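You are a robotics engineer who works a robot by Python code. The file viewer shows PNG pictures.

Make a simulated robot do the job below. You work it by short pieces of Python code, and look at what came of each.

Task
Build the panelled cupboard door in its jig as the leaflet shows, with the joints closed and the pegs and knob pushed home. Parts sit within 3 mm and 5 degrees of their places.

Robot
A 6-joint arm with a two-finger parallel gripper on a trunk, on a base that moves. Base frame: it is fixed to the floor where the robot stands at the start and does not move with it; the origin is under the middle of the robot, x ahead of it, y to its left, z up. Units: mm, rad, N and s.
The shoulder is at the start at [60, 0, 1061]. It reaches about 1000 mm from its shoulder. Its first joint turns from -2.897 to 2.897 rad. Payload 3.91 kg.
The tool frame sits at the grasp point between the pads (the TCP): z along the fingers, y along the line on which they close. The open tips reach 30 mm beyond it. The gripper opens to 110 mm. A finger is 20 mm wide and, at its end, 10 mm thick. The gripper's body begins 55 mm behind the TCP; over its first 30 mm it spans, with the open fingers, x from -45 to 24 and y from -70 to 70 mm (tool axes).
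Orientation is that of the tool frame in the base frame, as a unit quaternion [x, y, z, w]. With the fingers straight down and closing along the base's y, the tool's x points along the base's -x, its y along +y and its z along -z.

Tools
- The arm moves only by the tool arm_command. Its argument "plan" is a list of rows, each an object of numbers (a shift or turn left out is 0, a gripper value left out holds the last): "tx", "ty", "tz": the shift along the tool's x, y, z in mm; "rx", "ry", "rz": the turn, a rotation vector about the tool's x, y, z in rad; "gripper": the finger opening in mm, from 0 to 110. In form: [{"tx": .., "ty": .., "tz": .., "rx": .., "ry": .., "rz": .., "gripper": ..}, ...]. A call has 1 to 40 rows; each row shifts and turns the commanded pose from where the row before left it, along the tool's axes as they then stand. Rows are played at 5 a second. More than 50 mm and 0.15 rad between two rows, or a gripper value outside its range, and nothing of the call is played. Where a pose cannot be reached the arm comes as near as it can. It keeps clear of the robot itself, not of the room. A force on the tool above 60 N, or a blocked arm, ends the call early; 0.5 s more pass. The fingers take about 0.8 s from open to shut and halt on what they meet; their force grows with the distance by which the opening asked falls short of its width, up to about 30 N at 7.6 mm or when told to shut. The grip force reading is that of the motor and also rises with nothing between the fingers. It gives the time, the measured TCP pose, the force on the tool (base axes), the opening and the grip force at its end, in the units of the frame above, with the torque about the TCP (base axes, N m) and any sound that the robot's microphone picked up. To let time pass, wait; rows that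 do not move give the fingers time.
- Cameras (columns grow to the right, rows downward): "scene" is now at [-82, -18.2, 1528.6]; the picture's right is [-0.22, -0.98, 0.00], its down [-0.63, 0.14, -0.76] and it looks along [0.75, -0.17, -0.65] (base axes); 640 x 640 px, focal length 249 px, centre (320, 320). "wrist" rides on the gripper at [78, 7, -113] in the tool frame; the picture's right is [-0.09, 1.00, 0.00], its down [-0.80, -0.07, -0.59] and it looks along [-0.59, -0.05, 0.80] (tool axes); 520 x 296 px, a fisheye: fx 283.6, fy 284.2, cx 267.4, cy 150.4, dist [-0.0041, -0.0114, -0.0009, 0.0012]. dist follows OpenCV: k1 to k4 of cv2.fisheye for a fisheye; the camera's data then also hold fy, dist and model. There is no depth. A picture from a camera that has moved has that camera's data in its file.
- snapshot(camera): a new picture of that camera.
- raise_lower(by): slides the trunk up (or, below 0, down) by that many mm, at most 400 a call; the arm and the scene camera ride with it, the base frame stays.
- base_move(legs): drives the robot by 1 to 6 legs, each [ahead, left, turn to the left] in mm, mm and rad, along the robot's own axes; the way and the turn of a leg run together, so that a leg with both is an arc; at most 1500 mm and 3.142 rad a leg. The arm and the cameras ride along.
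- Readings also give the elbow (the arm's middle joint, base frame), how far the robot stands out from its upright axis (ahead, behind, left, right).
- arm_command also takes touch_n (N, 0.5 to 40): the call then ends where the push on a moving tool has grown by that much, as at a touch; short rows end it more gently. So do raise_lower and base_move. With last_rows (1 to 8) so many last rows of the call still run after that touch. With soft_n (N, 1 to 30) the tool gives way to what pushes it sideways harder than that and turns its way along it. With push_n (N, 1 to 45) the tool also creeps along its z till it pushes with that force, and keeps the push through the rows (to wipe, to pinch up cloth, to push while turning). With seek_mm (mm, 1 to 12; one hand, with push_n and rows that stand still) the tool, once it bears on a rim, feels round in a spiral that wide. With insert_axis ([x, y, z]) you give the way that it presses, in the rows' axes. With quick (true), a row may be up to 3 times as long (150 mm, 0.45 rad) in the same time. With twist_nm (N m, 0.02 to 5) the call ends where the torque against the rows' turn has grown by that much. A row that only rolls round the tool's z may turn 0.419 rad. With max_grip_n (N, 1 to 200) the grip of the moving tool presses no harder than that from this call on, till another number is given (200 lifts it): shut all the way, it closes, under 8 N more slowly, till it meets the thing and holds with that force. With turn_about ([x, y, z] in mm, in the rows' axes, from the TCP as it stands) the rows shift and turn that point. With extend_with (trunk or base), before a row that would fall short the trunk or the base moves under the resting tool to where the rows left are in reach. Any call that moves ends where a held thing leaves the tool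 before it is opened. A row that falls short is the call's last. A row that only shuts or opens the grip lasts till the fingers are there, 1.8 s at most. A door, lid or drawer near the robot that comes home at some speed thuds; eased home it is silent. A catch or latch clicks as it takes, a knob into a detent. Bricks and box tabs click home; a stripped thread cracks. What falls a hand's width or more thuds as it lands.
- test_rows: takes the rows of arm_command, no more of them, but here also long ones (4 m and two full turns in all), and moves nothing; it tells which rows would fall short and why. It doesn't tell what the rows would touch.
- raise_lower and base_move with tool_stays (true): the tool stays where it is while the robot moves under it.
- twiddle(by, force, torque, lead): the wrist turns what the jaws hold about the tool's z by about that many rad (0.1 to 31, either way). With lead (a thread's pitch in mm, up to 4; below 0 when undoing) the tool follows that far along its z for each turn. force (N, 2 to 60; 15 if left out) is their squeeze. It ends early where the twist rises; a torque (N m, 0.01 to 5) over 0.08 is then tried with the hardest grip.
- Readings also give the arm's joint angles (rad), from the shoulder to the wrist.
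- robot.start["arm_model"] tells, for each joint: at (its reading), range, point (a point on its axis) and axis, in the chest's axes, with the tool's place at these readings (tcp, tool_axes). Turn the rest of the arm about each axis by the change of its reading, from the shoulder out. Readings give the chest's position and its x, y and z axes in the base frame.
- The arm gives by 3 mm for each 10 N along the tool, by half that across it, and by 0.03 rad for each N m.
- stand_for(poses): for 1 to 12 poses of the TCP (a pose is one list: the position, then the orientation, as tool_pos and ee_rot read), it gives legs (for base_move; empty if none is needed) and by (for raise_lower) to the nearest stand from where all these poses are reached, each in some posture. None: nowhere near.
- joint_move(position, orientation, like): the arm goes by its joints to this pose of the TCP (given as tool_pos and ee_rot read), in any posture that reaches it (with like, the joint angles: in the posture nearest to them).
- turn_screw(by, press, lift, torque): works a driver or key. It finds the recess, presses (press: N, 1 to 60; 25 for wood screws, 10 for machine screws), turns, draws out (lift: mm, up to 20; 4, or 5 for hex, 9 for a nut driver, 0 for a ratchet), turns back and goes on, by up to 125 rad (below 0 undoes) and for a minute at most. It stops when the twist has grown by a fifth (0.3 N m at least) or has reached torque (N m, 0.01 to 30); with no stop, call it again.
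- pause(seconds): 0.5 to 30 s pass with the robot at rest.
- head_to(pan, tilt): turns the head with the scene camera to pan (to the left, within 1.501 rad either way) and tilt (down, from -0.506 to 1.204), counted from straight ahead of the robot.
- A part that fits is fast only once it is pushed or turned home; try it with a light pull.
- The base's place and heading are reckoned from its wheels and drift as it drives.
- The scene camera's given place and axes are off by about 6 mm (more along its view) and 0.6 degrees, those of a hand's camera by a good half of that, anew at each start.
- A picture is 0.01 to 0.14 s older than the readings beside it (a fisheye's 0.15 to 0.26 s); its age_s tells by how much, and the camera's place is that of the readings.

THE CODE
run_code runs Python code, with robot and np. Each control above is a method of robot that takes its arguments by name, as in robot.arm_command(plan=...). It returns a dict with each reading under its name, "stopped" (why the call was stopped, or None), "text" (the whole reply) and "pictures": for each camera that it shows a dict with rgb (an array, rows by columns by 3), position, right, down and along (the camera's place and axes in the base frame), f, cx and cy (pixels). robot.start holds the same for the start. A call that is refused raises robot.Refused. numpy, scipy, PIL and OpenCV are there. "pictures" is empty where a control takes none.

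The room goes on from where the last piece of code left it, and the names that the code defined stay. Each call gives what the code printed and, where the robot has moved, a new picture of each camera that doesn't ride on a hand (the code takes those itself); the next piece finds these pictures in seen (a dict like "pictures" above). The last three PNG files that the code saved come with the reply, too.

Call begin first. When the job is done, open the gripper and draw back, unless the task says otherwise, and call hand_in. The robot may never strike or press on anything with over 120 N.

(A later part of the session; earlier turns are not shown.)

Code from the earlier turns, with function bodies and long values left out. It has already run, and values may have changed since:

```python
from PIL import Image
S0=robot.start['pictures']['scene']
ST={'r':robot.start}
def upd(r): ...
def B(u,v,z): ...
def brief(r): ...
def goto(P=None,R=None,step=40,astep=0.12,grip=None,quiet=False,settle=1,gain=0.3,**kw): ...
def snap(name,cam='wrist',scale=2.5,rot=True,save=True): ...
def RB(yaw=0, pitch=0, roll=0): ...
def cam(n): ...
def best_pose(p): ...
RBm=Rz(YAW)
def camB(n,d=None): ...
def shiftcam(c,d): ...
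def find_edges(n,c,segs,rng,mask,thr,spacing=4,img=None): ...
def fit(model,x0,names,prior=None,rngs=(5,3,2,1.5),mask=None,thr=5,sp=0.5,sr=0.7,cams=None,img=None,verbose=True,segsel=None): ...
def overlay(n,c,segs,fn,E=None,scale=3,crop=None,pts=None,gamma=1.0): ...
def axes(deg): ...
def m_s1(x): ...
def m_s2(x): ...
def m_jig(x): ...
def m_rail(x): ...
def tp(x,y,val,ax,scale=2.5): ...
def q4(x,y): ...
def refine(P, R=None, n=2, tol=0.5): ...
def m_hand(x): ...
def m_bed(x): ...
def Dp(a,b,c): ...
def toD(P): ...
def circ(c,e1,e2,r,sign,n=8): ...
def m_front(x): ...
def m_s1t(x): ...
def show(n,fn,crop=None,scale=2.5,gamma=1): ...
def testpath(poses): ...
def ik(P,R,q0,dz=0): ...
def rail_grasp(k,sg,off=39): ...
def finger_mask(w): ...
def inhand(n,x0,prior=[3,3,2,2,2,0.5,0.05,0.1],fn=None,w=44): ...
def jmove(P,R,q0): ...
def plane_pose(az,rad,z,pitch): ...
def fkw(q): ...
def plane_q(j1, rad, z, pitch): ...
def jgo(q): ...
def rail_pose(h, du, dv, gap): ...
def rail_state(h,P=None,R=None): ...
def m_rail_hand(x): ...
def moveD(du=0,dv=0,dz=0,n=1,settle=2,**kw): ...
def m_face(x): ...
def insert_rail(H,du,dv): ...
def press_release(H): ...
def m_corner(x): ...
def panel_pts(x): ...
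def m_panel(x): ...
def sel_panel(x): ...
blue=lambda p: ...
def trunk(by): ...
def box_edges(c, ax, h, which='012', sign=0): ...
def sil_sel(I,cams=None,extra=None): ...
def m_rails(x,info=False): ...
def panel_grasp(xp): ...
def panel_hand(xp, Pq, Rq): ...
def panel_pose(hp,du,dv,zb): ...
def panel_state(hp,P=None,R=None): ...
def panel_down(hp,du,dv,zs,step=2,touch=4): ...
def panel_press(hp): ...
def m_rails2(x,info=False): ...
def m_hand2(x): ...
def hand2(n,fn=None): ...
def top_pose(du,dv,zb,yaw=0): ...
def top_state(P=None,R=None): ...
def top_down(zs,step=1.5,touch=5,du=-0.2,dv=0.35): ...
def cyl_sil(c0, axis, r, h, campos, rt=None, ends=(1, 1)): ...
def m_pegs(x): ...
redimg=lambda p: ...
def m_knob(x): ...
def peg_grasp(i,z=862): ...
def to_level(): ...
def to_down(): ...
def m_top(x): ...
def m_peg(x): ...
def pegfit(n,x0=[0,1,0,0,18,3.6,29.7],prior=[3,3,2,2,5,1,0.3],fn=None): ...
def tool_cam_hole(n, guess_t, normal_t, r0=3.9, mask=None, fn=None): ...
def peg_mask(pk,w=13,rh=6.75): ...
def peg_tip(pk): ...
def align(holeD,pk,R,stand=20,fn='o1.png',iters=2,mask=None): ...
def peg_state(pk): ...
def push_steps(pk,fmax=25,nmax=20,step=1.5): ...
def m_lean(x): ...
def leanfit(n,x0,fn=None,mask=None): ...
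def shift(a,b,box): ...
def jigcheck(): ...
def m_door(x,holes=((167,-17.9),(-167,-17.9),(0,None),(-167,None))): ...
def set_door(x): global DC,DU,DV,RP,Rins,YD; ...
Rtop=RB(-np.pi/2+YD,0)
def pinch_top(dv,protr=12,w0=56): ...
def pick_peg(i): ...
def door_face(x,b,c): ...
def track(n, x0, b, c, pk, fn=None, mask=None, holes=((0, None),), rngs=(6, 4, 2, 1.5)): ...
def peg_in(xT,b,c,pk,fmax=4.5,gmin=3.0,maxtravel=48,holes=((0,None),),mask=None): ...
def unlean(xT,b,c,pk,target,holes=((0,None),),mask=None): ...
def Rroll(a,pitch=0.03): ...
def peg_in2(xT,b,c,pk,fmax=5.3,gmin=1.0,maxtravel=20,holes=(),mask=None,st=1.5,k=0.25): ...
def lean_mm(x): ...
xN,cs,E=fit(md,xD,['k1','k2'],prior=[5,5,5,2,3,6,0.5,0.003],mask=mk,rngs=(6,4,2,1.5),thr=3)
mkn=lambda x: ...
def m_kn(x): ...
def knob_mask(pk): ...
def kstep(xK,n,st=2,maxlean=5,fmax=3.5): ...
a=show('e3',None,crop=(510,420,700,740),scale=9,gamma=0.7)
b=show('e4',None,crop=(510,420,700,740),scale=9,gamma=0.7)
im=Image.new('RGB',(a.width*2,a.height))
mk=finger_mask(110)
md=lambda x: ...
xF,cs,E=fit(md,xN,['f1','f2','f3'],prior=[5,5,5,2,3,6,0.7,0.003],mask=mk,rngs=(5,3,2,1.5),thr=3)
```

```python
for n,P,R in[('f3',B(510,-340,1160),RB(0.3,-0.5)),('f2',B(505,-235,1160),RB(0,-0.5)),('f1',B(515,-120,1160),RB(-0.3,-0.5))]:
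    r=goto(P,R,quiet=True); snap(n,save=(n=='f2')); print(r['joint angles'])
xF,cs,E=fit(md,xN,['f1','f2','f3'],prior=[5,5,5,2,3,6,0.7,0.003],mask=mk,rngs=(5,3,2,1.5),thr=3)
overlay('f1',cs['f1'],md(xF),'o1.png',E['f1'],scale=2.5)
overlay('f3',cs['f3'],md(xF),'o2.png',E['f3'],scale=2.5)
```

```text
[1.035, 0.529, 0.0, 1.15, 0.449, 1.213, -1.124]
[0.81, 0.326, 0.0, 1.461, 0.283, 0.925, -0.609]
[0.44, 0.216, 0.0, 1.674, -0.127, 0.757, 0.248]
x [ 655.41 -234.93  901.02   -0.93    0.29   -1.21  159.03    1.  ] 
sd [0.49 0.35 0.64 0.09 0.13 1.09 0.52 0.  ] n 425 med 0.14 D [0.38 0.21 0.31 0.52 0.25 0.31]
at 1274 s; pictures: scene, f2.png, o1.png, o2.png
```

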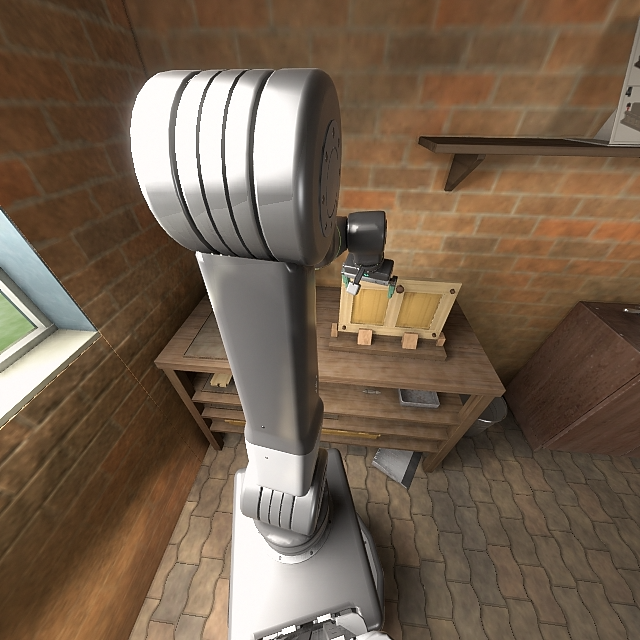

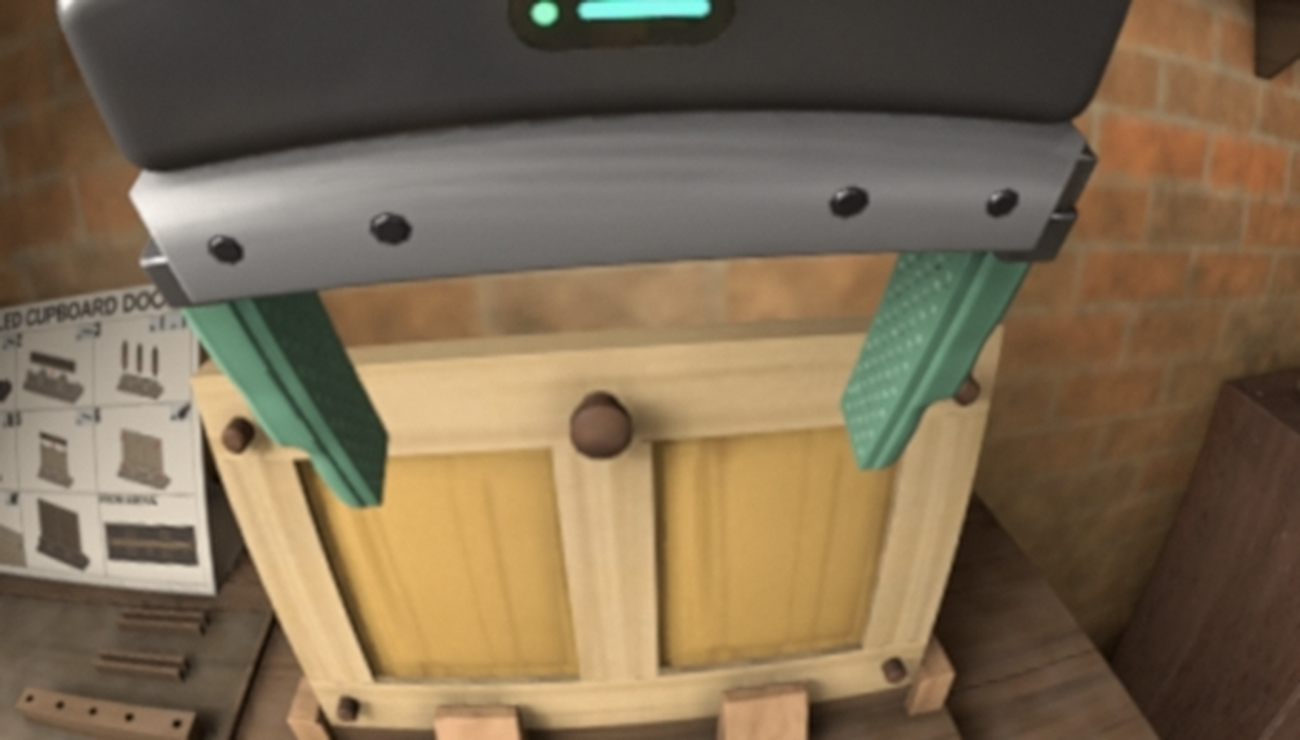

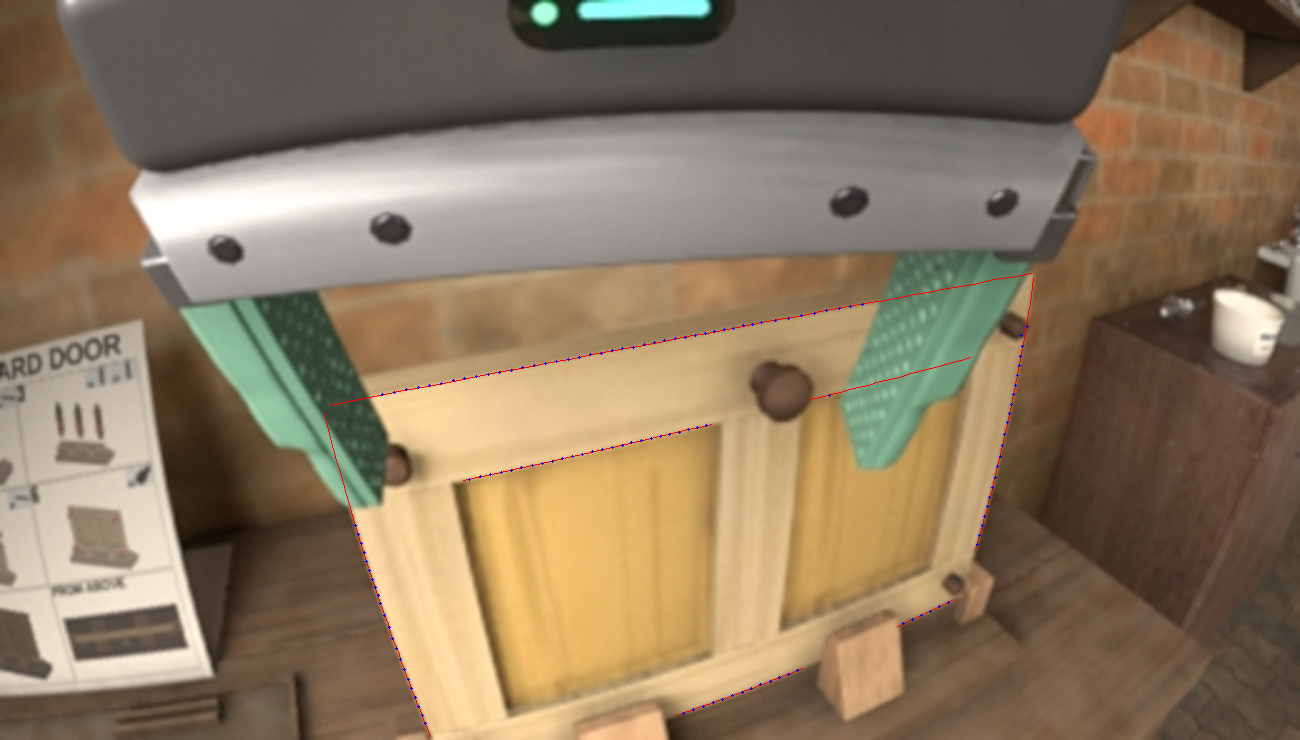

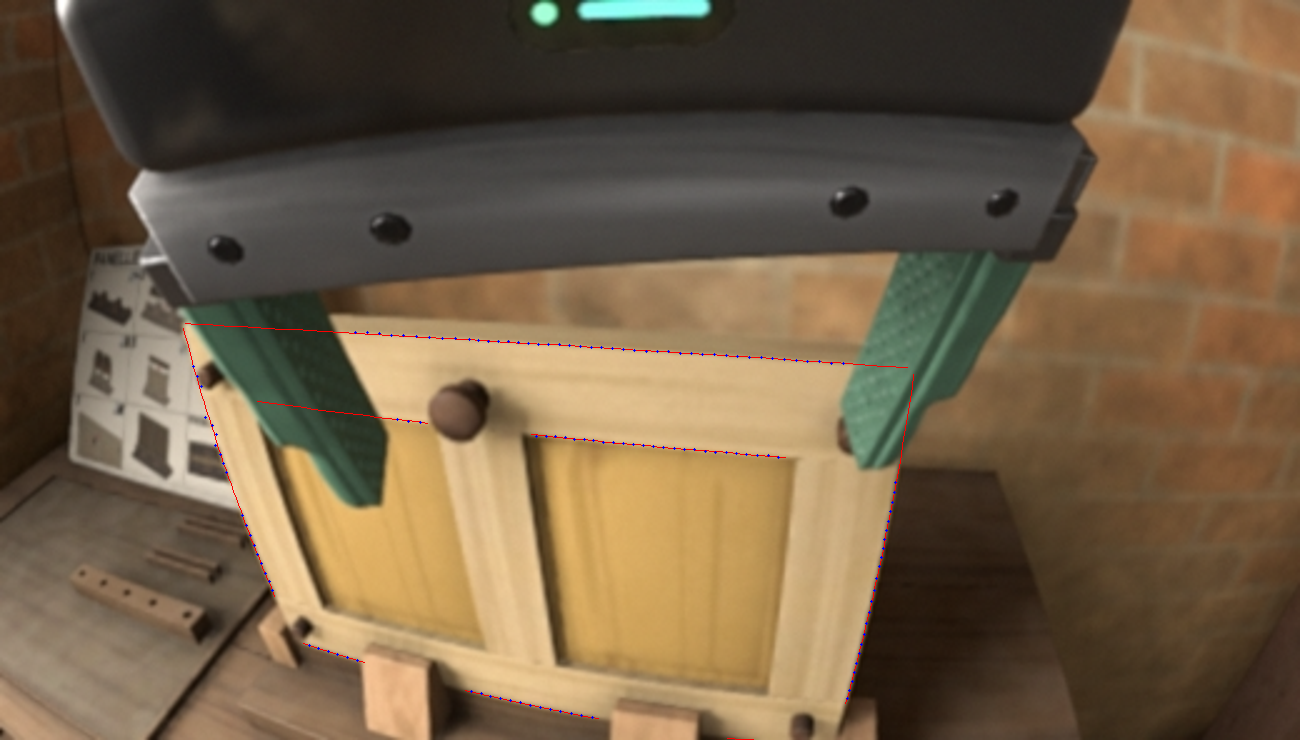

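```python
r=goto(B(440,60,1220),RB(-0.2,-0.3),grip=110)
r=upd(robot.pause(seconds=5)); brief(r)
snap('z1')
sc=robot.snapshot(camera='scene')['pictures']['scene']
a=Image.fromarray(S0['rgb']).crop((140,220,520,480)).resize((950,650),Image.LANCZOS); b=Image.fromarray(sc['rgb']).crop((140,220,520,480)).resize((950,650),Image.LANCZOS)
im=Image.new('RGB',(1900,650)); im.paste(a,(0,0)); im.paste(b,(950,0)); im.save('o1.png')
jigcheck()
```

```text
t 1276.7 B [ 442.6   63.  1218.1] cmd [ 440.8   60.9 1219.4] F_B [ 0.4  0.  -0.3] T [ 0.03 -0.02 -0.04] w 109.7 gf 0.1 stop None
t 1281.7 B [ 442.5   63.  1218.2] cmd [ 440.8   60.9 1219.4] F_B [ 0.2  0.3 -1. ] T [0.01 0.07 0.  ] w 109.7 gf 0.0 stop None
    ['meanF_B [ 0.06 -0.08  0.18]']
{'cheekR': [-0.97, -0.85], 'cheekL': [-0.92, -1.5], 'baseR': [-0.78, -0.25], 'tray': [-0.08, -0.11], 'tableR': [-0.09, -0.18], 'pen': [0.08, 0.02], 'shelf': [-0.31, -0.18]}
at 1282 s; pictures: scene, z1.png, o1.png
```

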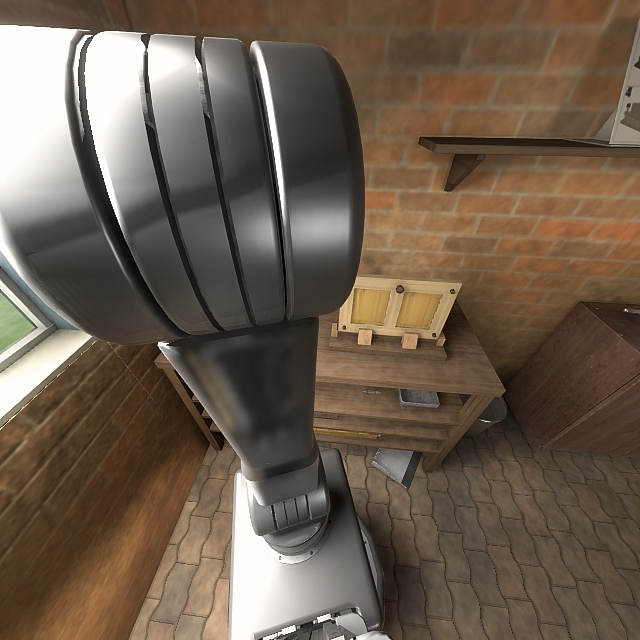

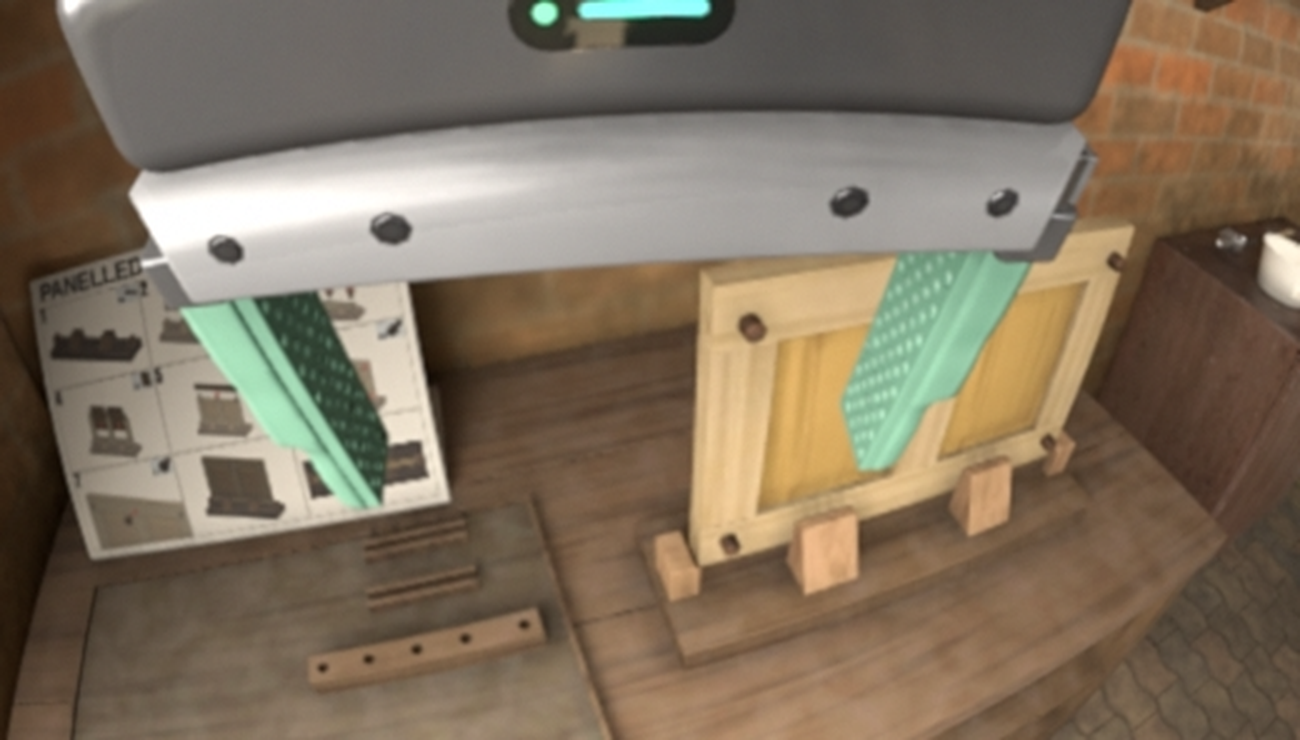

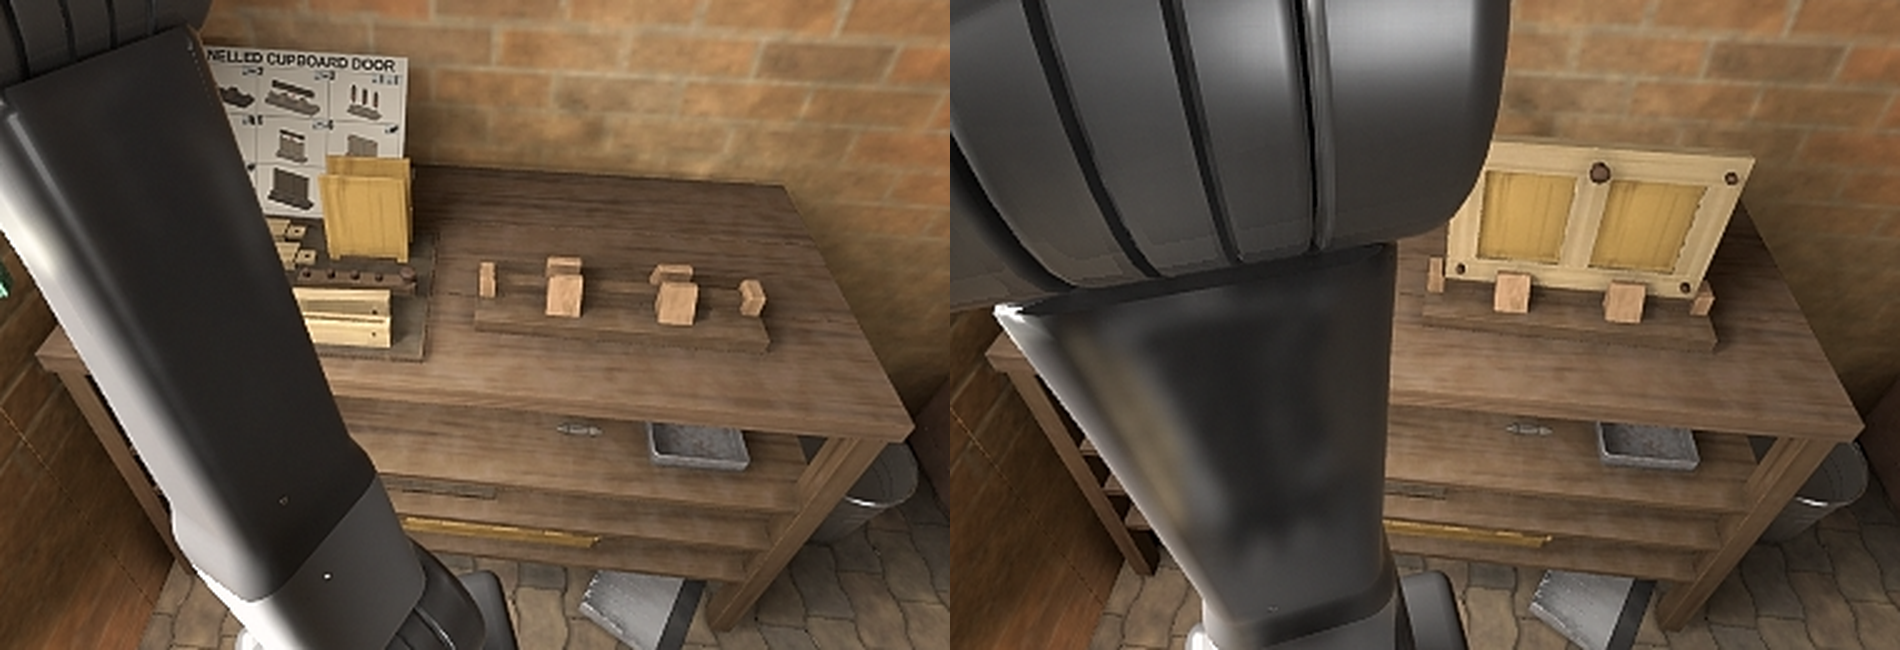

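Request:
hand_in()

```text
Handed in.
```

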